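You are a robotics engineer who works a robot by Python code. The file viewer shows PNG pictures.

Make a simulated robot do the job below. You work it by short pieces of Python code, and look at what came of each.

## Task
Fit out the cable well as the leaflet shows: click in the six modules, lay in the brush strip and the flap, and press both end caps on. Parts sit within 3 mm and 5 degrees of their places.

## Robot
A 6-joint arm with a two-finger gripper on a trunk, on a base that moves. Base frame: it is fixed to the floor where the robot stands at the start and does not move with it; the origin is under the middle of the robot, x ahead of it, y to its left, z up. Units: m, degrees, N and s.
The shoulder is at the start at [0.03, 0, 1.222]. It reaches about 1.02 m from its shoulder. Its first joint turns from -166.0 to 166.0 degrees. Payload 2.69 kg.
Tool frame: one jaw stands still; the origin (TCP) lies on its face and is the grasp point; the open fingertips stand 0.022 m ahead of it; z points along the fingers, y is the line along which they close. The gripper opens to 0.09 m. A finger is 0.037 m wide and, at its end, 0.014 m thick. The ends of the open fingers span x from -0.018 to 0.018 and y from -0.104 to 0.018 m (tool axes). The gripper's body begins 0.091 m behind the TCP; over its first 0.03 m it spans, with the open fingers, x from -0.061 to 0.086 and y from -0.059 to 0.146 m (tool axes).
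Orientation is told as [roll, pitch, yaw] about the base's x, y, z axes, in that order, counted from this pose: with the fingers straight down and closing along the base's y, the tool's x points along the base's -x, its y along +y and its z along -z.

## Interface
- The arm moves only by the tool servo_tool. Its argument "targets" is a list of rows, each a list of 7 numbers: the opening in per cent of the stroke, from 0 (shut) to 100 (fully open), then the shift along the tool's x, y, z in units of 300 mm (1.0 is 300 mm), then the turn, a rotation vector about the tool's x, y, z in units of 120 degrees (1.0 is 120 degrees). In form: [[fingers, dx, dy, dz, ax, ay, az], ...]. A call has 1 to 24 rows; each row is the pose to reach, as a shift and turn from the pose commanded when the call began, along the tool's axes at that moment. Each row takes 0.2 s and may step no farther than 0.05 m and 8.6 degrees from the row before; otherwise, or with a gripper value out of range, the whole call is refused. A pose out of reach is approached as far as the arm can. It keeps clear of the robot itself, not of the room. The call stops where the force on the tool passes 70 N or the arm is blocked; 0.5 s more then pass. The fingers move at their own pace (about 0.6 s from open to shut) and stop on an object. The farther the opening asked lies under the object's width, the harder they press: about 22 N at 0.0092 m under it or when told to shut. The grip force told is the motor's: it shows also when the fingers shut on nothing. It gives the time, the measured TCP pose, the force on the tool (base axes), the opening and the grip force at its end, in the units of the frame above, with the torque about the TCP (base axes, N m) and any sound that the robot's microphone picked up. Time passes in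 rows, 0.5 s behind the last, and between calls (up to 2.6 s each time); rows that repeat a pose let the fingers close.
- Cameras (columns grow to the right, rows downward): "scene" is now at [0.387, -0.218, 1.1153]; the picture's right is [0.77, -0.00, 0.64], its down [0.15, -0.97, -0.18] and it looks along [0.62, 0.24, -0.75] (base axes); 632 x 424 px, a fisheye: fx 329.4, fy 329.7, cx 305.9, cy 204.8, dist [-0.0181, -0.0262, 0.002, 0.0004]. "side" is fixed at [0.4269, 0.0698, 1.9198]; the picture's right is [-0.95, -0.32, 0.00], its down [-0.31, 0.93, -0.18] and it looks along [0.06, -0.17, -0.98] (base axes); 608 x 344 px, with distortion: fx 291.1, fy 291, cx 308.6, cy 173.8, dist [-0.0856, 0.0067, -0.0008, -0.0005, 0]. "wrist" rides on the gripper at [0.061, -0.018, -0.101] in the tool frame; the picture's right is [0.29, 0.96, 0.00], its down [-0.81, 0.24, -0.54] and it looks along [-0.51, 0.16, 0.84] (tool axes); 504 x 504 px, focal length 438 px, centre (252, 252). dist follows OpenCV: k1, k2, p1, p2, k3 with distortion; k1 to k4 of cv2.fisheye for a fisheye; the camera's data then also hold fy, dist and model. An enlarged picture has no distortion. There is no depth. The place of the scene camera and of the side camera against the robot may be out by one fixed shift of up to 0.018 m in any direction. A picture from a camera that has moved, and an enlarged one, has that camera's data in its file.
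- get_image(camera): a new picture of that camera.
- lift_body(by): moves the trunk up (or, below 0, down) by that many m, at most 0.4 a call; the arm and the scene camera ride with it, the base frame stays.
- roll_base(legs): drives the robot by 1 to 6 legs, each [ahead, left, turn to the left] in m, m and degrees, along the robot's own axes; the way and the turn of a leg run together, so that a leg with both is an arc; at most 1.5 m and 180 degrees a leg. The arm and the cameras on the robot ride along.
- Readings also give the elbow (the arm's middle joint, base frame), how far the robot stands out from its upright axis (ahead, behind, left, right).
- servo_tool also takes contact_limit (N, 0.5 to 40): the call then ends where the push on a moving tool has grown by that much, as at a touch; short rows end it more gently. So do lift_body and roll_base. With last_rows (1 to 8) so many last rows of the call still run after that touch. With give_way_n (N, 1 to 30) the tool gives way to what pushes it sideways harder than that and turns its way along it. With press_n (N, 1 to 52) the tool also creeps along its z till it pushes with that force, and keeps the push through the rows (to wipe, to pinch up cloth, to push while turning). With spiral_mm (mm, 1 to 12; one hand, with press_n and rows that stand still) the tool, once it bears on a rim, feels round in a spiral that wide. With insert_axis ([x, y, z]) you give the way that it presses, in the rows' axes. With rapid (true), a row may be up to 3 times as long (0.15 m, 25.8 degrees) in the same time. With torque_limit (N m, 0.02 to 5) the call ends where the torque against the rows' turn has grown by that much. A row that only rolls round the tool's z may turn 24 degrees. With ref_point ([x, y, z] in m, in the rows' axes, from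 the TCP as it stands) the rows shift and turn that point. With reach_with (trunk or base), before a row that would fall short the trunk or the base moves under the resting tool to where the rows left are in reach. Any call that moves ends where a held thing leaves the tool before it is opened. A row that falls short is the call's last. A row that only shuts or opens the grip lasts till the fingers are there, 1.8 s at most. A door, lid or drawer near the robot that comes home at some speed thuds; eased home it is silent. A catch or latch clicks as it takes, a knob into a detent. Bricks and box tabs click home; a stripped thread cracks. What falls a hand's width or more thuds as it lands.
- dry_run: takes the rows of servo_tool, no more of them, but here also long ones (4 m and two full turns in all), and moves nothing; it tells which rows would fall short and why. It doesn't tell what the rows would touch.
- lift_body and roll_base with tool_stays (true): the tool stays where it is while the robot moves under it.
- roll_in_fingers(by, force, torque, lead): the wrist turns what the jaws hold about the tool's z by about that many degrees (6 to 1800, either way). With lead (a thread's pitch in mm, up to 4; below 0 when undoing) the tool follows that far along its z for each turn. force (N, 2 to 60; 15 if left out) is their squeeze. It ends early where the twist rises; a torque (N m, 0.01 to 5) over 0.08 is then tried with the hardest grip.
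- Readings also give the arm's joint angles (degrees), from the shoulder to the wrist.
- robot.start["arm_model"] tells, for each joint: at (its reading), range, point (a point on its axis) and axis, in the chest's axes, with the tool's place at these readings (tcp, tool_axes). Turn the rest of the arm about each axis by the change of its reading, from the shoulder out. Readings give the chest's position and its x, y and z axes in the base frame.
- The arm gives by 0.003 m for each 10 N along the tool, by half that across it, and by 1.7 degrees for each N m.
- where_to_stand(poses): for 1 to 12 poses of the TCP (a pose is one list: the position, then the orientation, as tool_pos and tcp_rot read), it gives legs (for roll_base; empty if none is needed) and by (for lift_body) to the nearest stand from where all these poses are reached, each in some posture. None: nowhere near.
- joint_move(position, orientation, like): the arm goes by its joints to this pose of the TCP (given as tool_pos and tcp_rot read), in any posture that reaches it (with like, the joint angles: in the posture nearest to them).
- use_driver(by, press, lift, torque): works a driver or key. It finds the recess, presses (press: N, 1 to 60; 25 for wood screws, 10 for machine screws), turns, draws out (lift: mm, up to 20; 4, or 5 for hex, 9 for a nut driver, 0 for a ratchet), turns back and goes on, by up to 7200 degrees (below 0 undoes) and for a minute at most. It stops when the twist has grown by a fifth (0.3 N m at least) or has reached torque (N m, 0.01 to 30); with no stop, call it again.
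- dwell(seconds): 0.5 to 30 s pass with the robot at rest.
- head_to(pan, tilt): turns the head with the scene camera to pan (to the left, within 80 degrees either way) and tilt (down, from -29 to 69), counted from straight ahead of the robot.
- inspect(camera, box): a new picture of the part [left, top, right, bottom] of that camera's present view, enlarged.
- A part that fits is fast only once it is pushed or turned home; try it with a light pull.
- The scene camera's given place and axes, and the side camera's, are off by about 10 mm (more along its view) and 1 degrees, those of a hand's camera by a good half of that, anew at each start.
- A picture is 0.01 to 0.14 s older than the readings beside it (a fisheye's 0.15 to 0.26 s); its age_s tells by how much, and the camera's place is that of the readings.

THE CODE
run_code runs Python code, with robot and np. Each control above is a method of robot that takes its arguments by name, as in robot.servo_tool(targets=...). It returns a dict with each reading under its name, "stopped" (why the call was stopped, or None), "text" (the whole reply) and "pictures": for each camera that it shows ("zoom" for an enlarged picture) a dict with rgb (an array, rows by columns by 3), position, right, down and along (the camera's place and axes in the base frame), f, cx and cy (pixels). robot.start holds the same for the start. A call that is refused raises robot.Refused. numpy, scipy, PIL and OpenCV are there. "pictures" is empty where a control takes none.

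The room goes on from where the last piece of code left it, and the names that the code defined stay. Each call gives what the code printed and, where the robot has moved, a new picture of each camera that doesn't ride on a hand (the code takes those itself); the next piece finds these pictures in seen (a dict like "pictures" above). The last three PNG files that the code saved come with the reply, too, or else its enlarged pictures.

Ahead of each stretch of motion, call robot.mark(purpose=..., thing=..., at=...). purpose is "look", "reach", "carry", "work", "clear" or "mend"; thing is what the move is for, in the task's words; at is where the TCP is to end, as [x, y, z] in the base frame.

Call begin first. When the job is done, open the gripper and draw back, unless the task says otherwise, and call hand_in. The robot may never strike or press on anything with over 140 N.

Request:
begin()

```text
The code runs in /workdir/runs/start0.
time_s: 0.0
tool_pos: [0.3147, -0.3616, 1.0392]
tcp_rot: [0.0, 0.1, 0.0]
wrist_force: [0.0, -0.3, -0.1]
torque: [0.0, 0.0, -0.02]
grip_width: 0.0897
gripper_force: 0.0
joint angles: [51.8, 26.3, 0.0, 119.8, 0.0, 33.9, -51.8]
elbow: [0.1619, -0.1685, 1.5677]
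trunk travel left (down, up): [-0.291, 0.249]
robot x, y, heading: [0.0004, 0.0009, 0.1]
stands out: [0.4, 0.27, 0.27, 0.469]
chest position: [0.0031, -0.0026, 1.2218]
chest axes: [[1.0, 0.0, -0.0019], [0.0, 1.0, 0.0019], [0.0019, -0.0019, 1.0]]
head pan, tilt: [-39.5, -13.8]
at 0 s; pictures: scene, side
```

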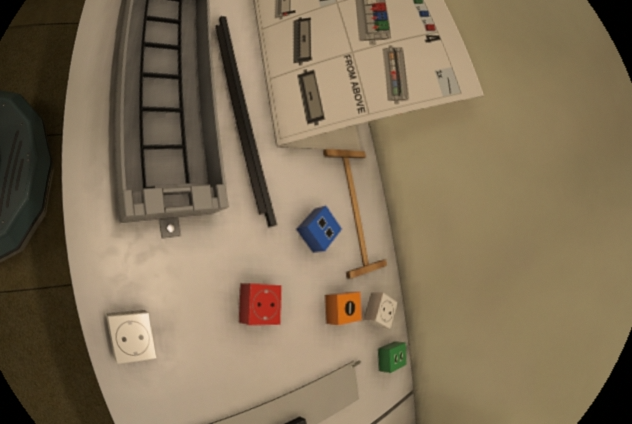

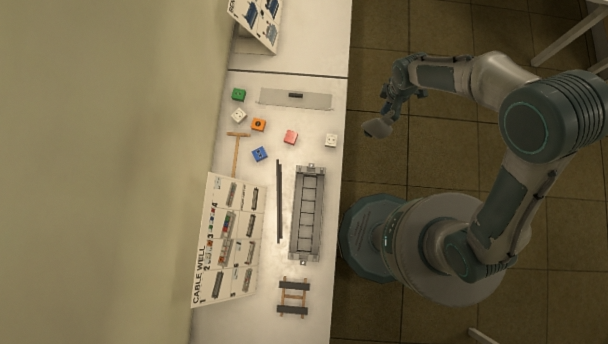

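```python
import os
print(robot.start.keys())
print(robot.start['arm_model'])
for k,v in robot.start['pictures'].items():
    print(k,{a:b for a,b in v.items() if a!='rgb'})
r=robot.inspect(camera='side',box=[180,160,280,320])
print(r['text'])
r=robot.inspect(camera='side',box=[215,70,355,180])
r=robot.inspect(camera='side',box=[260,150,350,330])
```

```text
dict_keys(['stopped', 'text', 'time_s', 'tool_pos', 'tcp_rot', 'wrist_force', 'torque', 'grip_width', 'gripper_force', 'joint angles', 'elbow', 'trunk travel left (down, up)', 'robot x, y, heading', 'stands out', 'chest position', 'chest axes', 'head pan, tilt', 'pictures', 'arm_model'])
{'at': [51.82, 26.29, 0.0, 119.75, 0.01, 33.88, -51.83], 'range': [[-164.0, 164.0], [-84.0, 118.0], [0.0, 0.0], [2.0, 147.0], [-164.0, 164.0], [-115.0, 115.0], [-172.0, 172.0]], 'point': [[0.028, 0.002, -0.1724], [0.0277, 0.0023, 0.0007], [0.0608, -0.0398, 0.11], [0.16, -0.1661, 0.3474], [0.2218, -0.2446, 0.2704], [0.3101, -0.3568, 0.0596], [0.3103, -0.357, -0.0104]], 'axis': [[0.0019, -0.0019, -1.0], [0.7861, 0.6181, 0.0003], [0.0, 0.0, 0.0], [0.7861, 0.6181, 0.0003], [0.3468, -0.4406, -0.828], [0.7862, 0.618, 0.0004], [0.0028, -0.0029, -1.0]], 'slides': [False, False, False, False, False, False, False], 'tcp': [0.3107, -0.3575, -0.1784], 'tool_axes': [[-1.0, 0.0, -0.0028], [0.0, 1.0, -0.0029], [0.0028, -0.0029, -1.0]]}
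scene {'position': array([ 0.387 , -0.218 ,  1.1153]), 'right': array([ 7.723e-01, -6.000e-04,  6.352e-01]), 'down': array([ 0.151 , -0.9712, -0.1845]), 'along': array([ 0.617 ,  0.2384, -0.75  ]), 'f': 329.4, 'cx': 305.9, 'cy': 204.8, 'fy': 329.7, 'dist': array([-0.0181, -0.0262,  0.002 ,  0.0004]), 'model': 'fisheye', 'age_s': 0.191}
wrist {'position': array([ 0.2523, -0.3799,  1.1404]), 'right': array([-2.885e-01,  9.575e-01, -3.000e-04]), 'down': array([0.8086, 0.2437, 0.5355]), 'along': array([ 0.5128,  0.1543, -0.8445]), 'f': 438.5, 'cx': 252.0, 'cy': 252.0, 'age_s': 0.041}
side {'position': array([0.4269, 0.0698, 1.9198]), 'right': array([-0.9489, -0.3156,  0.    ]), 'down': array([-0.3103,  0.933 , -0.1824]), 'along': array([ 0.0576, -0.1731, -0.9832]), 'f': 291.1, 'cx': 308.6, 'cy': 173.8, 'fy': 291.0, 'dist': array([-0.0856,  0.0067, -0.0008, -0.0005,  0.    ]), 'model': 'radial', 'age_s': 0.033}
2.08 times; it has an f, cx and cy of its own
at 0 s; pictures: 002_zoom.png, 003_zoom.png, 004_zoom.png
```

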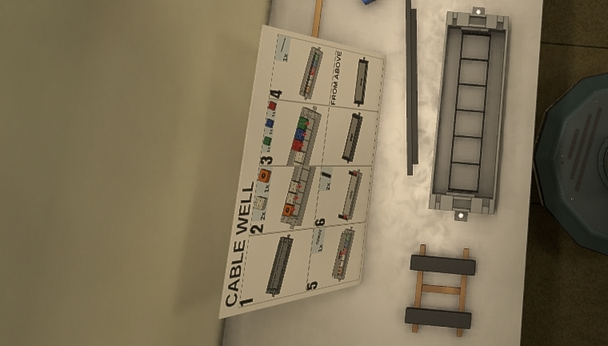

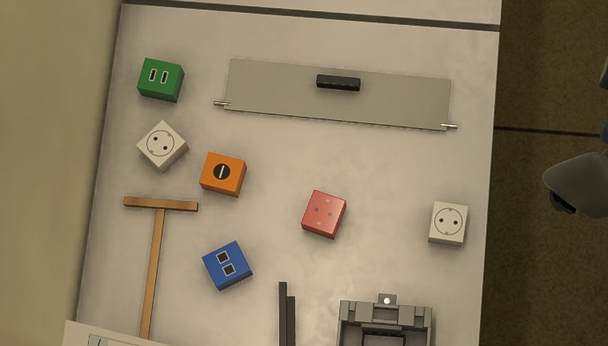

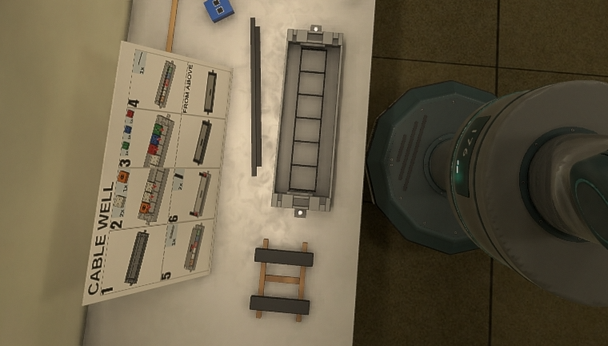

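```python
from PIL import Image
import cv2
def zoom(cam,box):
    r=robot.inspect(camera=cam,box=[int(b) for b in box]); return r['pictures']['zoom']
def save(img,name,s=1,rot=0):
    im=Image.fromarray(img)
    if rot: im=im.rotate(rot,expand=True)
    if s!=1: im=im.resize((int(im.width*s),int(im.height*s)),Image.BICUBIC)
    im.save(name)
for i,(cx,cy) in enumerate([(228,272),(232,235),(236,198)]):
    z=zoom('side',[cx-45,cy-25,cx+45,cy+25])
    save(z['rgb'],f'l{i}.png',2,-90)
    print(z['rgb'].shape, z['f'])
```

```text
(346, 608, 3) 1874.1
(346, 608, 3) 1907.4
(346, 608, 3) 1925.3
at 0 s; pictures: l0.png, l1.png, l2.png
```

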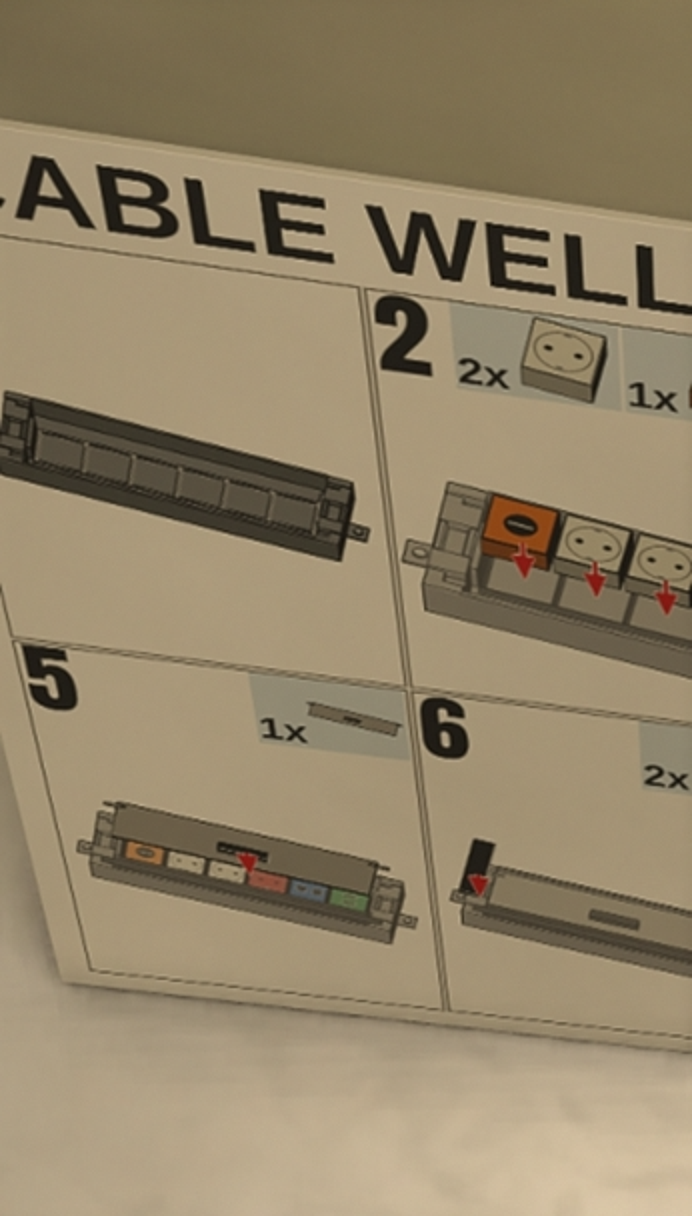

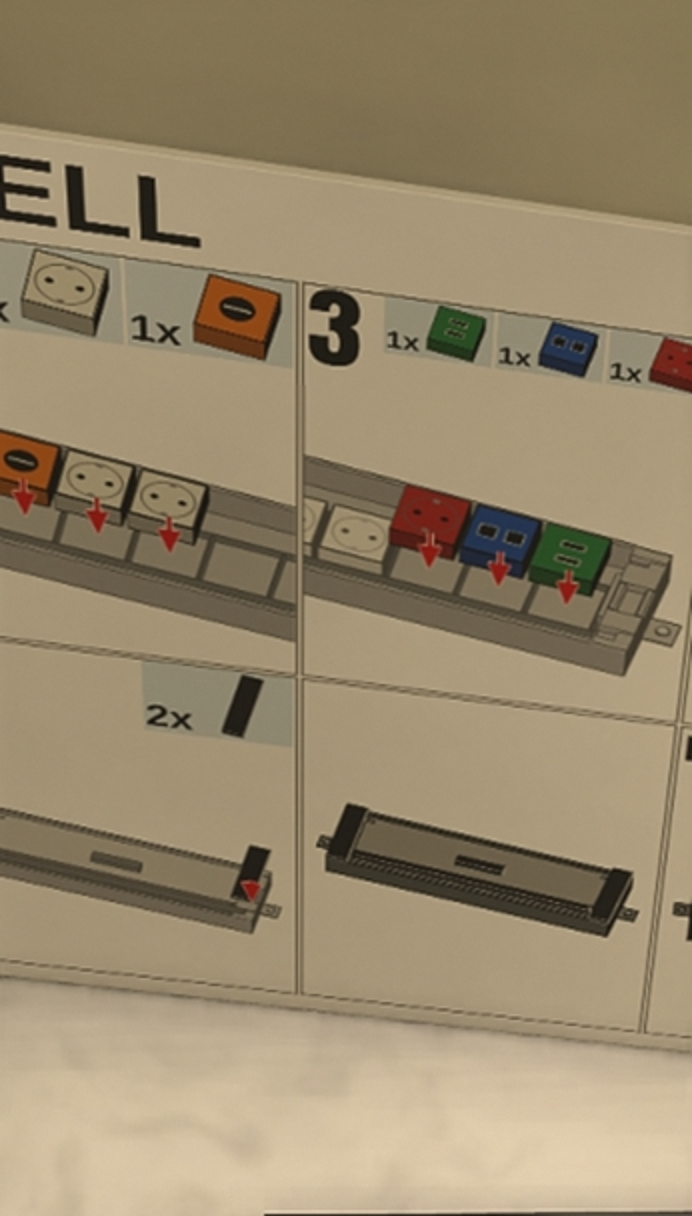

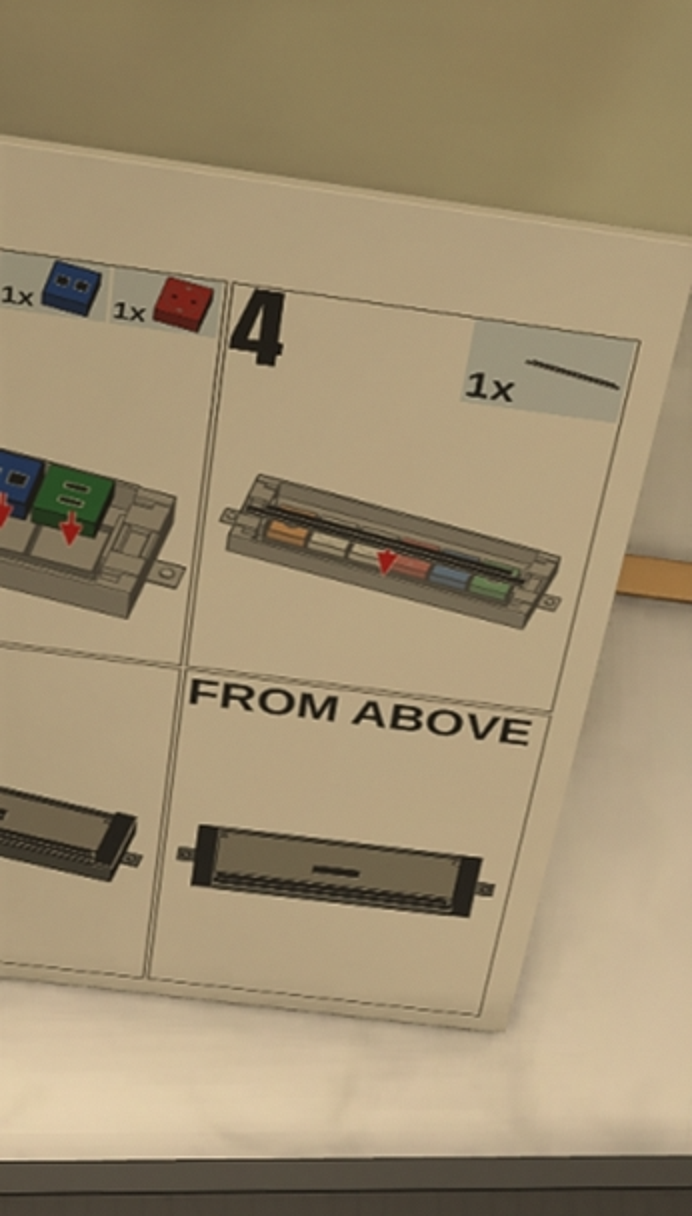

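```python
z=zoom('scene',[270,0,480,140]); save(z['rgb'],'a.png',2,90)
z=zoom('scene',[90,100,270,240]); save(z['rgb'],'b.png',2)
z=zoom('side',[330,30,480,180]); save(z['rgb'],'c.png',2)
```

```text
at 0 s; pictures: a.png, b.png, c.png
```

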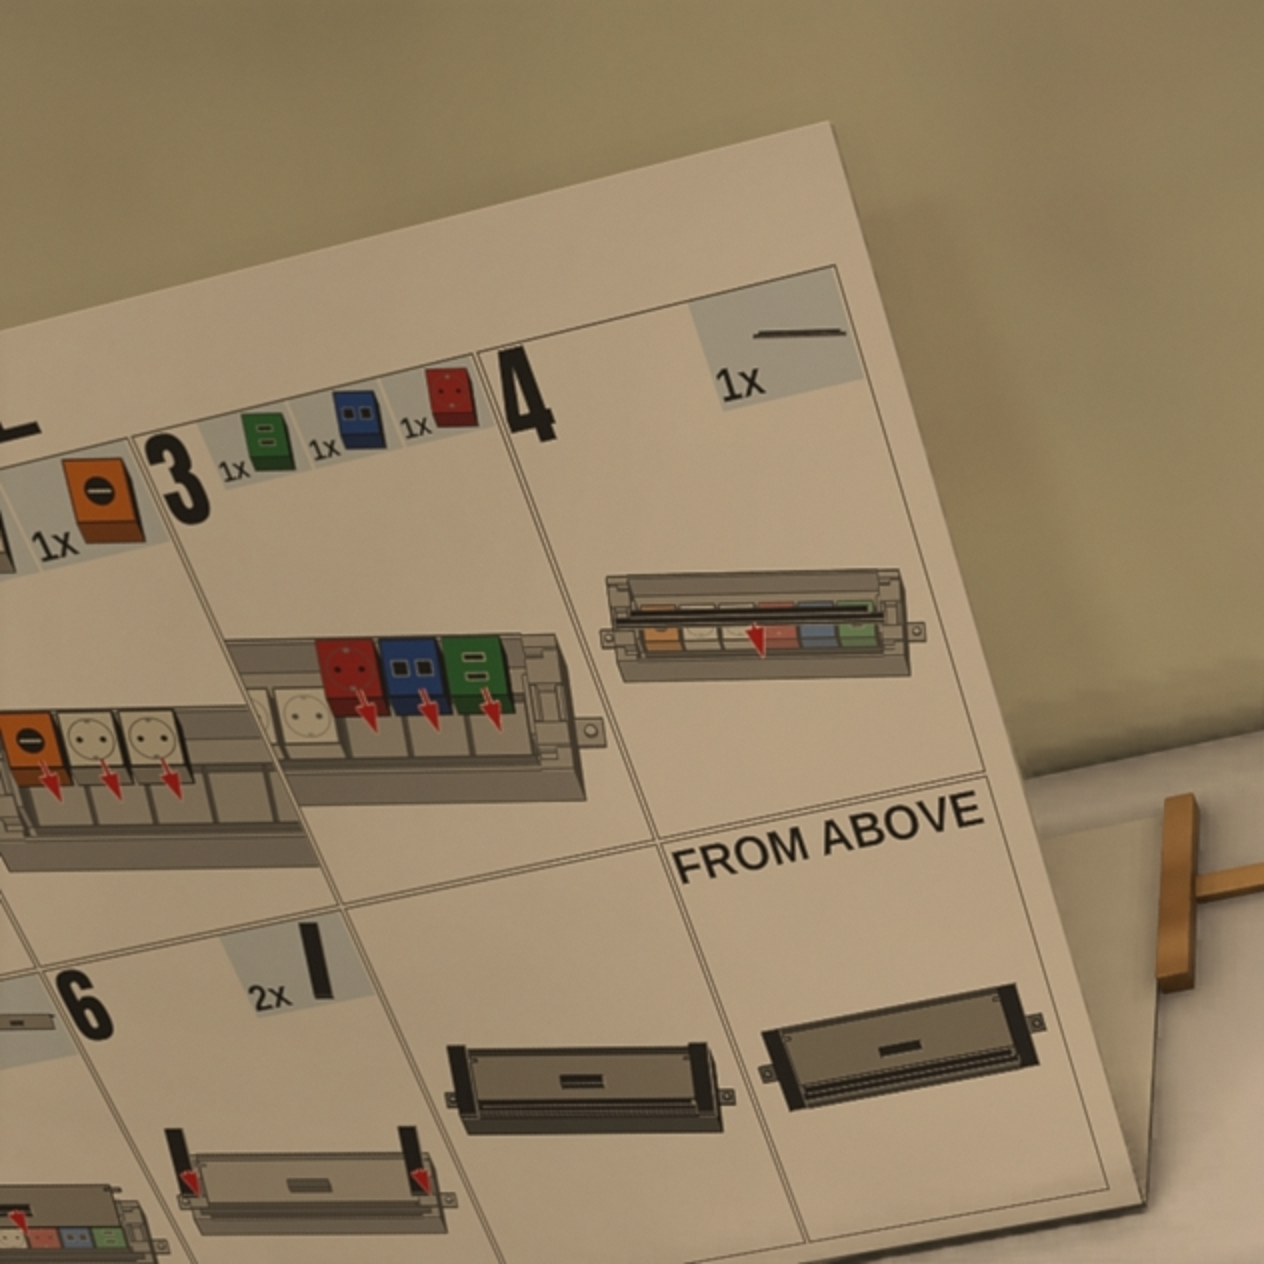

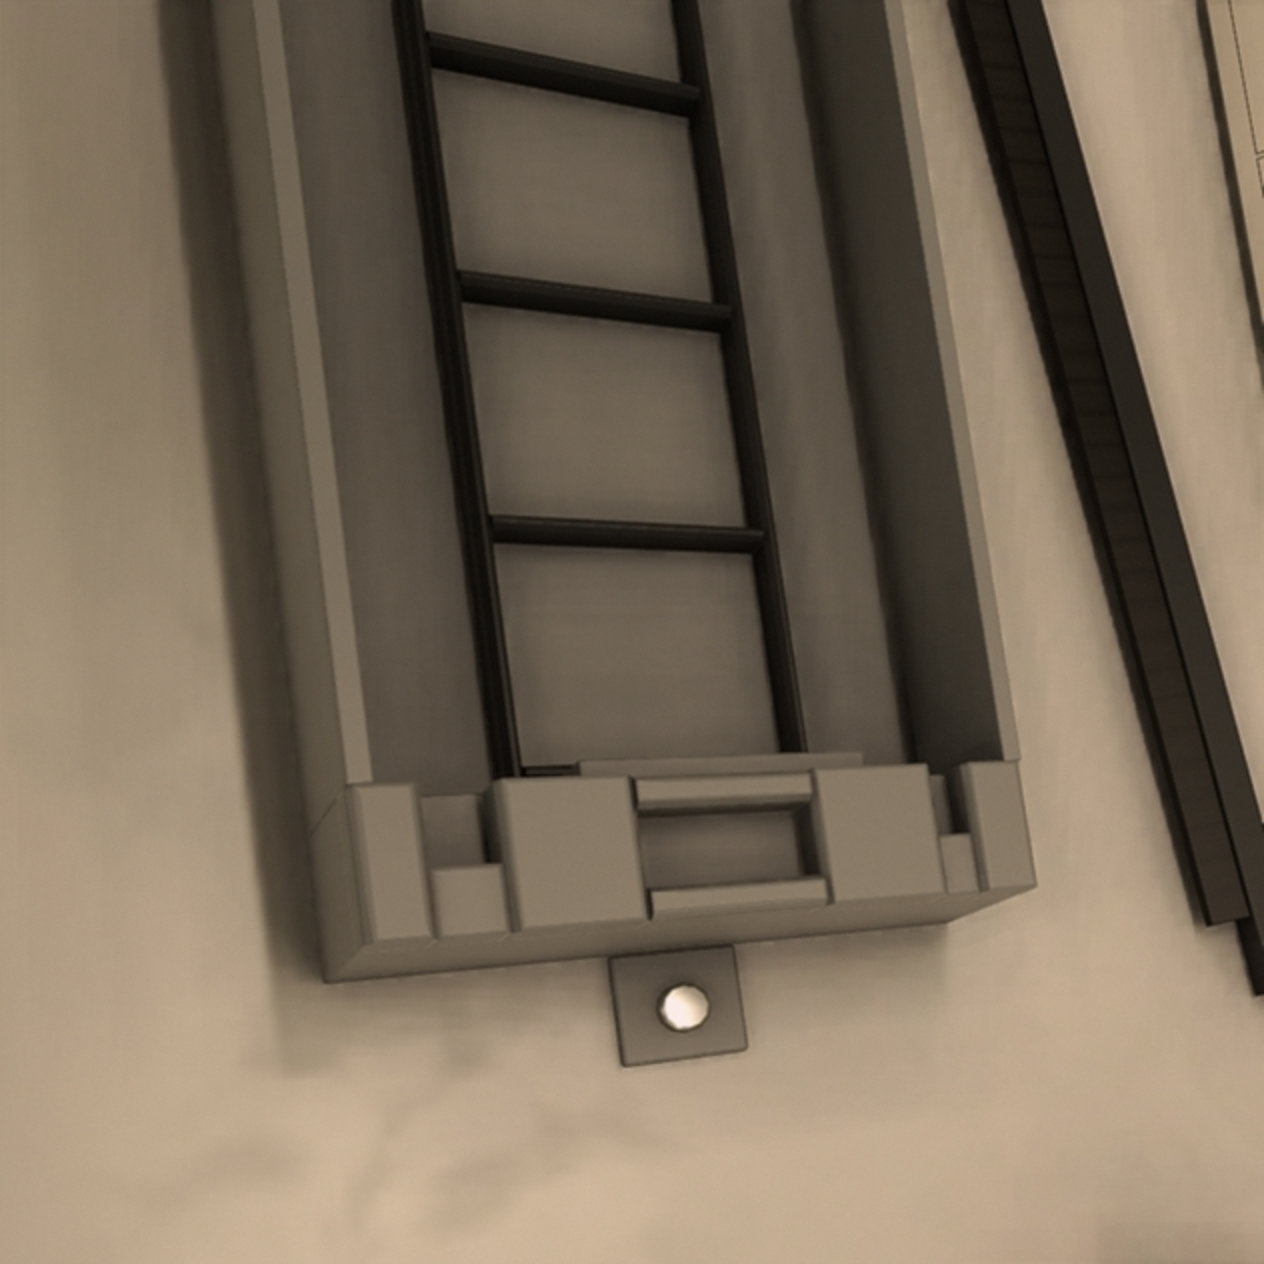

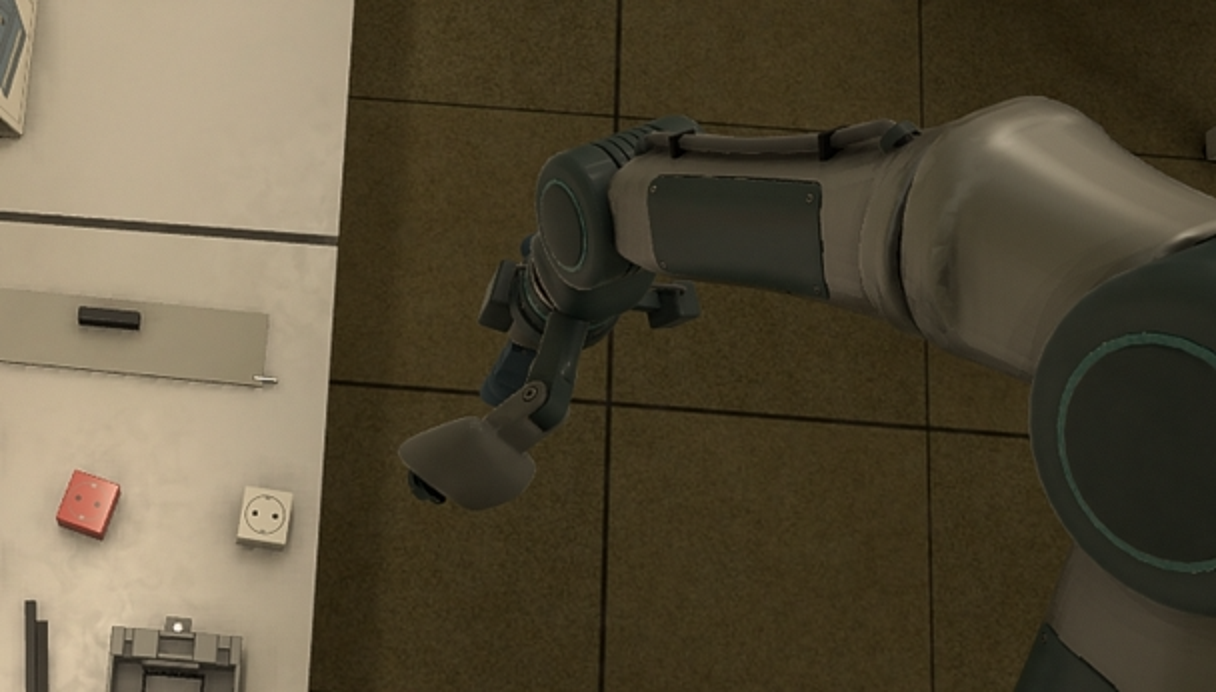

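```python
save(robot.start['pictures']['wrist']['rgb'],'a.png',1.5)
z=zoom('side',[262,270,322,325]); save(z['rgb'],'b.png',2)
z=zoom('side',[262,225,332,275]); save(z['rgb'],'c.png',2)
```

```text
at 0 s; pictures: a.png, b.png, c.png
```

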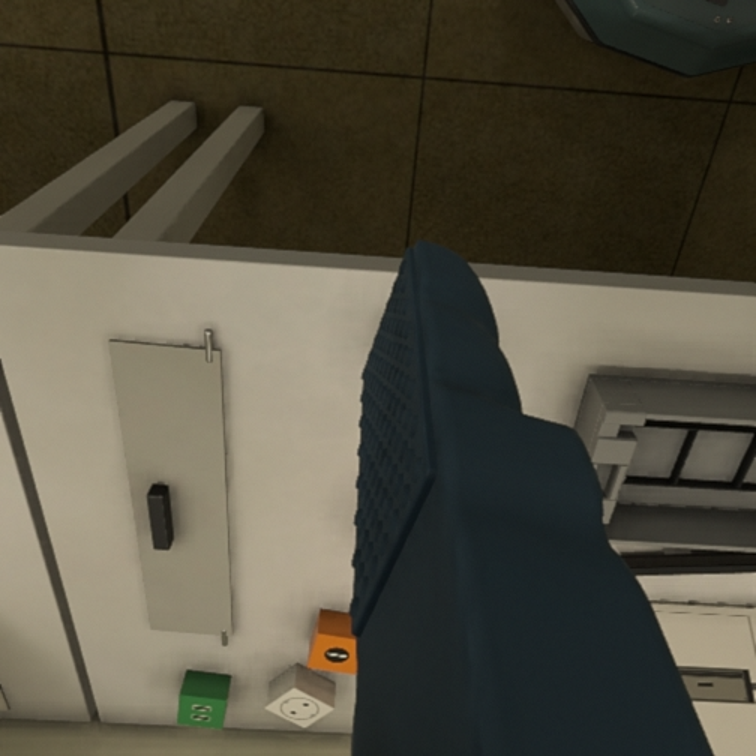

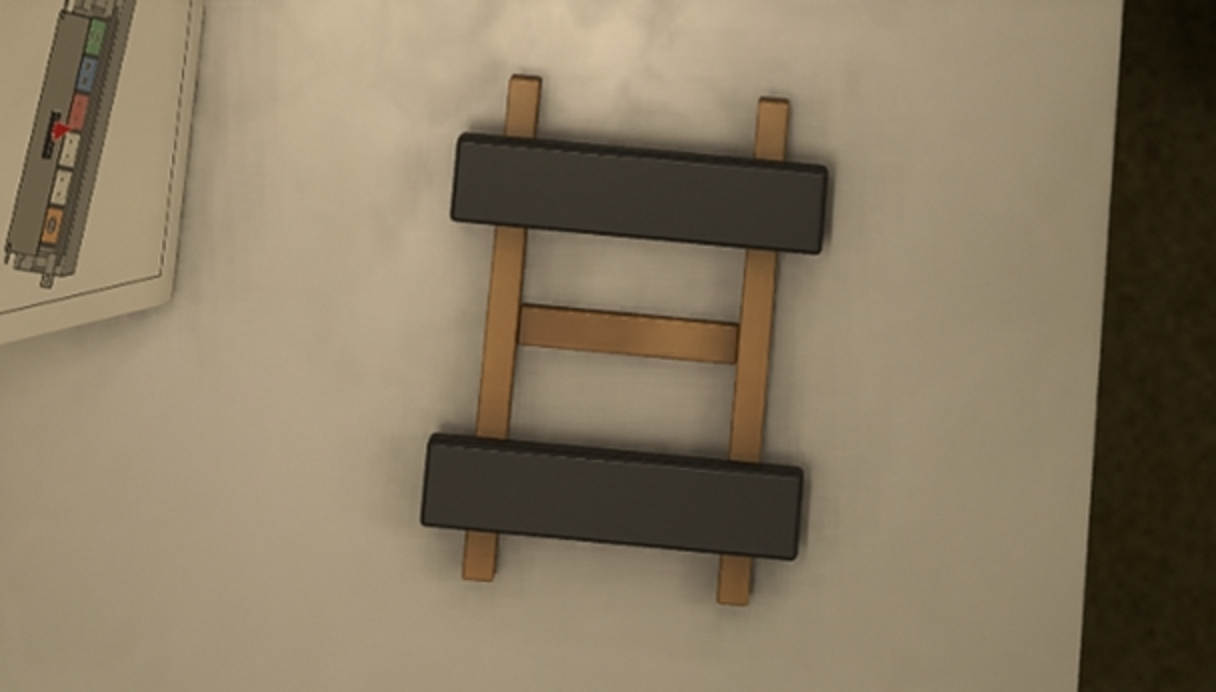

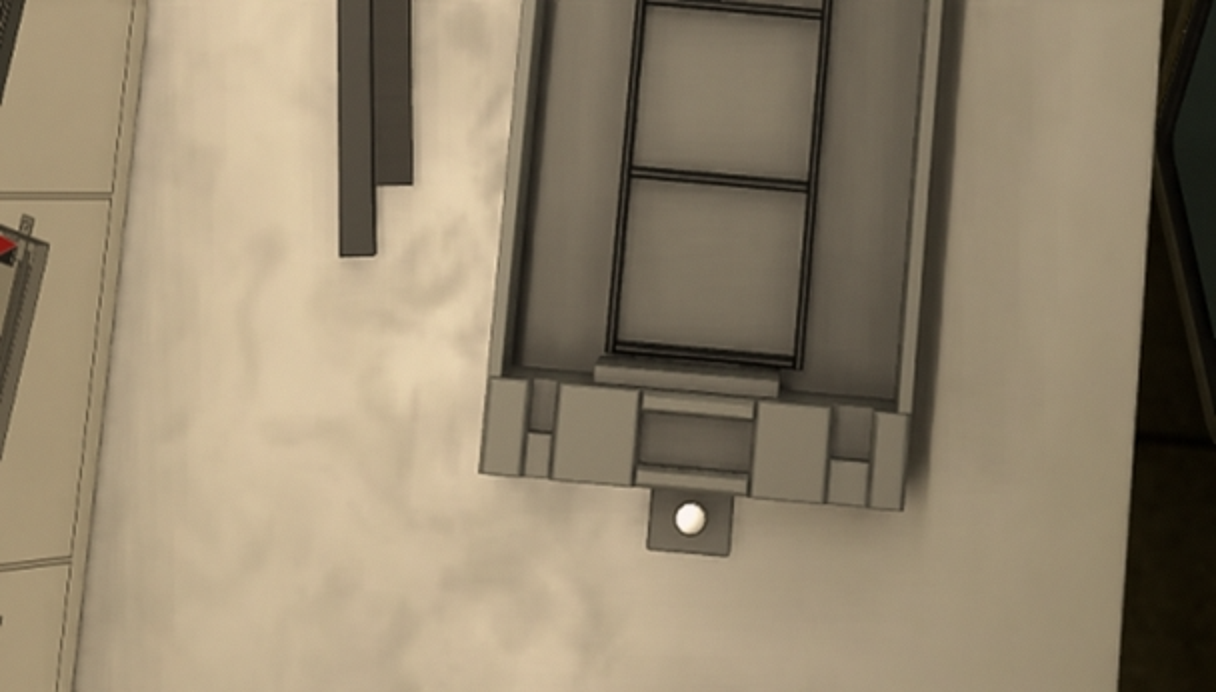

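```python
from scipy.spatial.transform import Rotation as Rot
from scipy.optimize import least_squares
np.set_printoptions(precision=4,suppress=True,linewidth=160)
def camR(p): return np.stack([p['right'],p['down'],p['along']],1)
def ray(p,u,v):
    K=np.array([[p['f'],0,p['cx']],[0,p.get('fy',p['f']),p['cy']],[0,0,1.]])
    pt=np.array([[[u,v]]],float)
    m=p.get('model')
    if m=='fisheye': x=cv2.fisheye.undistortPoints(pt,K,np.array(p['dist'],float))[0,0]
    elif m=='radial': x=cv2.undistortPoints(pt,K,np.array(p['dist'],float))[0,0]
    else: x=[(u-p['cx'])/p['f'],(v-p['cy'])/p.get('fy',p['f'])]
    d=camR(p)@np.array([x[0],x[1],1.]); return np.array(p['position']),d/np.linalg.norm(d)
def proj(p,X):
    X=np.atleast_2d(X); c=(X-p['position'])@camR(p)
    m=p.get('model'); x=c[:,0]/c[:,2]; y=c[:,1]/c[:,2]
    if m=='fisheye':
        r=np.hypot(c[:,0],c[:,1]); th=np.arctan2(r,c[:,2]); k=p['dist']
        td=th*(1+k[0]*th**2+k[1]*th**4+k[2]*th**6+k[3]*th**8); x=c[:,0]/r*td; y=c[:,1]/r*td
    elif m=='radial':
        k=p['dist']; r2=x*x+y*y; s=1+k[0]*r2+k[1]*r2**2+k[4]*r2**3
        x,y=x*s+2*k[2]*x*y+k[3]*(r2+2*x*x), y*s+k[2]*(r2+2*y*y)+2*k[3]*x*y
    return np.stack([p['f']*x+p['cx'],p.get('fy',p['f'])*y+p['cy']],1)
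def onz(p,u,v,z):
    o,d=ray(p,u,v); return o+d*(z-o[2])/d[2]
def tri(obs):
    A=np.zeros((3,3));b=np.zeros(3);R=[]
    for p,u,v in obs:
        o,d=ray(p,u,v); M=np.eye(3)-np.outer(d,d); A+=M; b+=M@o; R.append((M,o))
    X=np.linalg.solve(A,b); return X,[round(float(np.linalg.norm(M@(X-o))),4) for M,o in R]
S0=robot.start['pictures']
print(tri([(S0['scene'],170.5,228),(S0['side'],310.5,165)]))
print(tri([(S0['scene'],133,337),(S0['side'],331.5,140)]))
print(tri([(S0['scene'],350,308.5),(S0['side'],258,124),(S0['wrist'],337/1.5,655/1.5)]))
print(tri([(S0['scene'],398,357),(S0['side'],238,93),(S0['wrist'],202/1.5,712/1.5)]))
zA=zoom('side',[265,145,335,195]); save(zA['rgb'],'a.png',2)
zB=zoom('side',[250,75,340,120]); save(zB['rgb'],'b.png',2)
zC=zoom('scene',[200,130,350,260]); save(zC['rgb'],'c.png',2)
print({a:b for a,b in zA.items() if a!='rgb'})
```

```text
(array([ 0.4917, -0.1661,  0.7647]), [0.0082, 0.0082])
(array([ 0.4441, -0.2816,  0.799 ]), [0.0072, 0.0072])
(array([ 0.7589, -0.2618,  0.7755]), [0.0074, 0.0029, 0.005])
(array([ 0.8909, -0.3651,  0.7723]), [0.0067, 0.005, 0.0025])
{'position': array([0.4269, 0.0698, 1.9198]), 'right': array([-0.9489, -0.3156,  0.    ]), 'down': array([-0.3103,  0.933 , -0.1824]), 'along': array([ 0.0576, -0.1731, -0.9832]), 'f': 2006.7, 'cx': 363.3, 'cy': 198.8, 'age_s': 0.033}
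at 0 s; pictures: a.png, b.png, c.png
```

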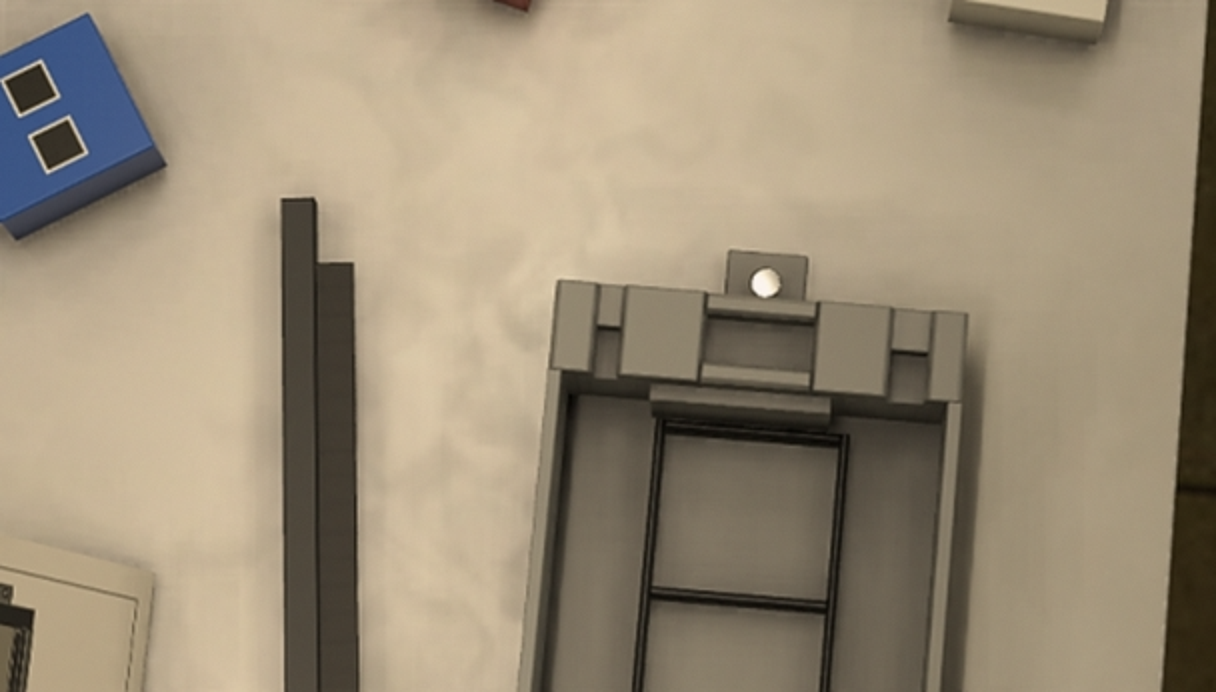

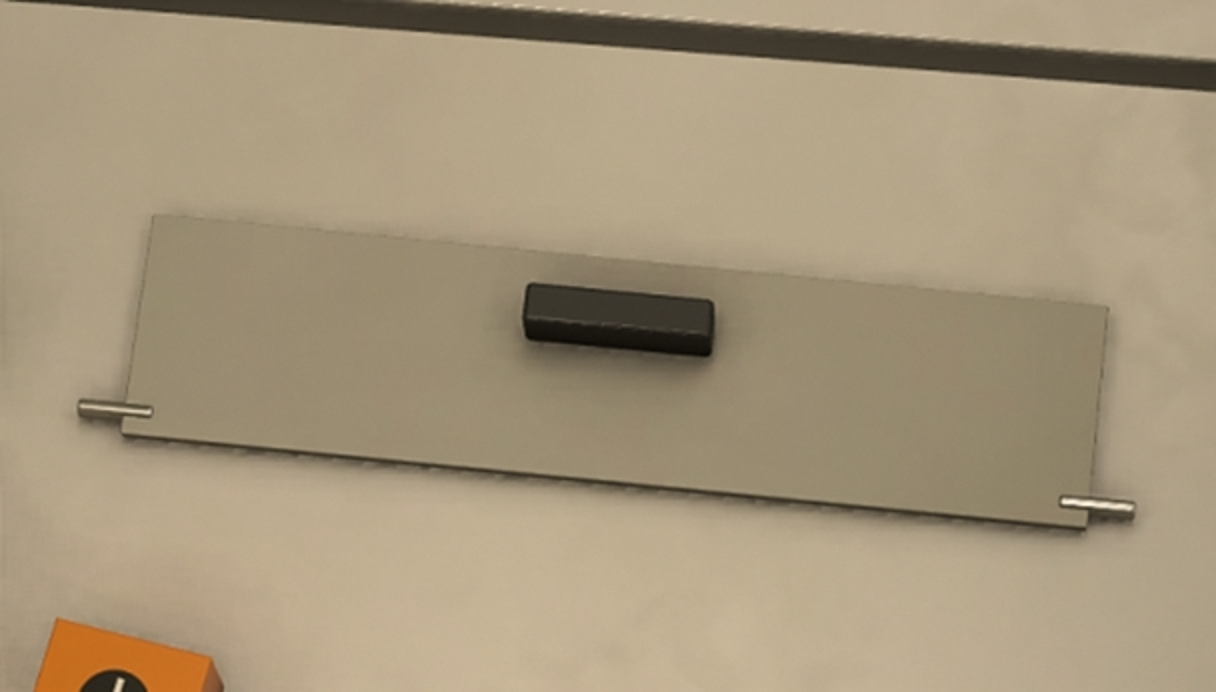

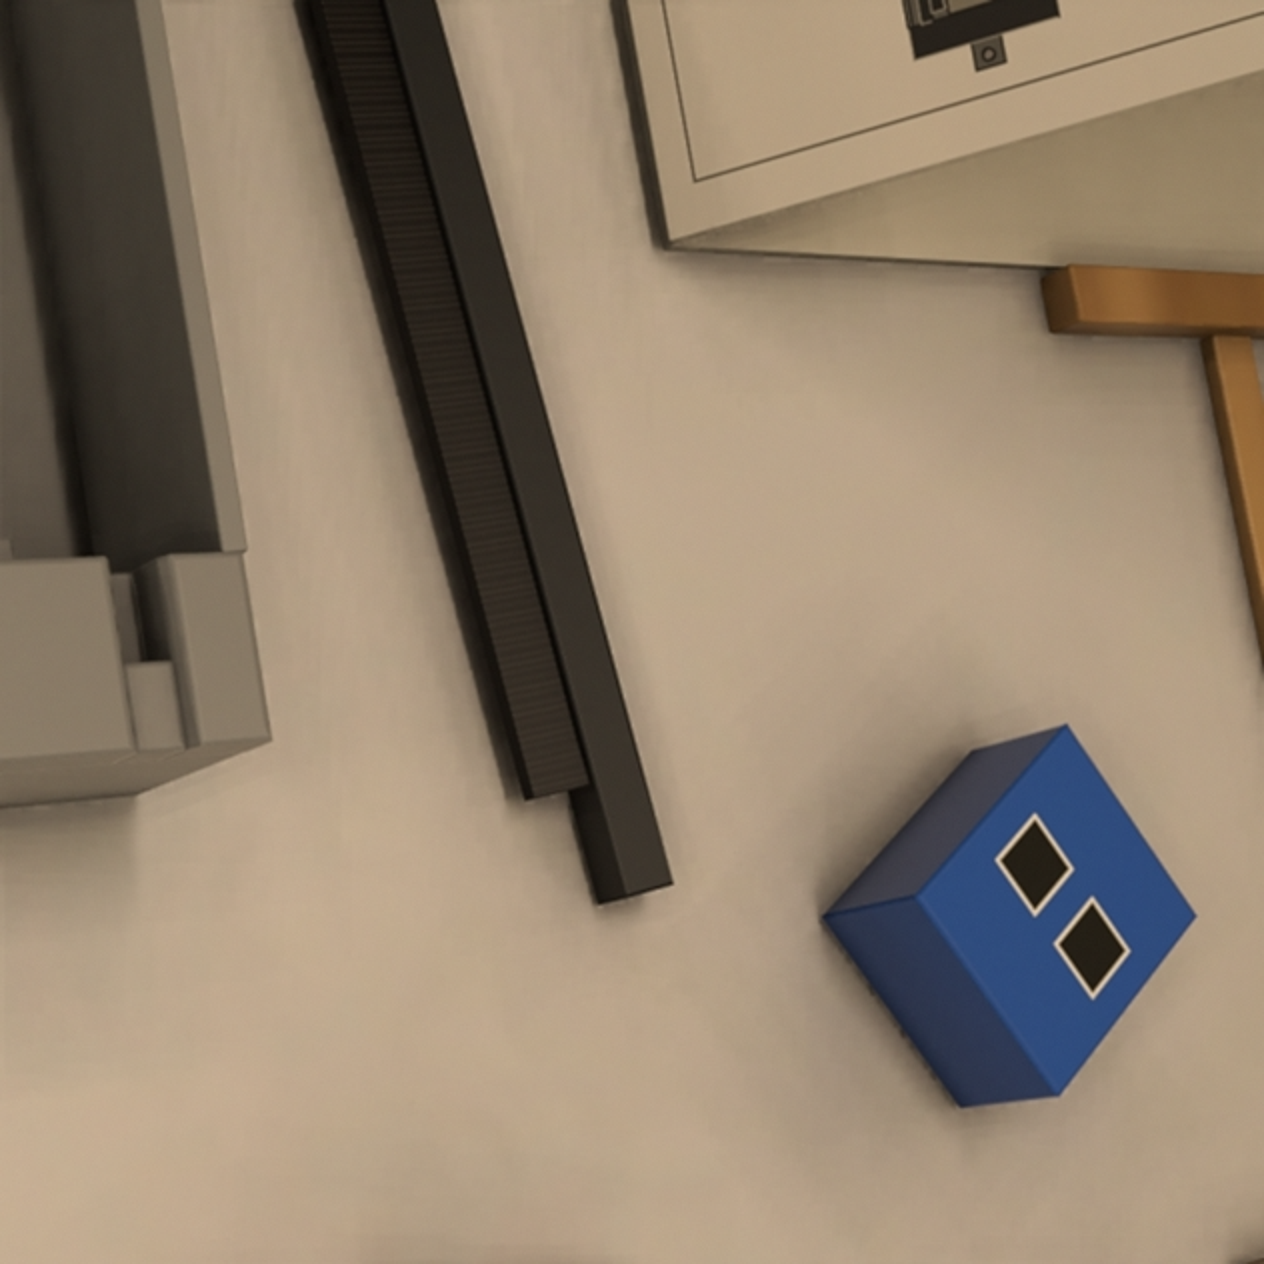

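```python
z=zoom('scene',[285,62,345,132]); save(z['rgb'],'a.png',2,90)
z=zoom('scene',[365,42,430,107]); save(z['rgb'],'b.png',2,90)
z=zoom('scene',[275,10,335,70]); save(z['rgb'],'c.png',2,90)
print(z['f'])
```

```text
2357.6
at 0 s; pictures: a.png, b.png, c.png
```

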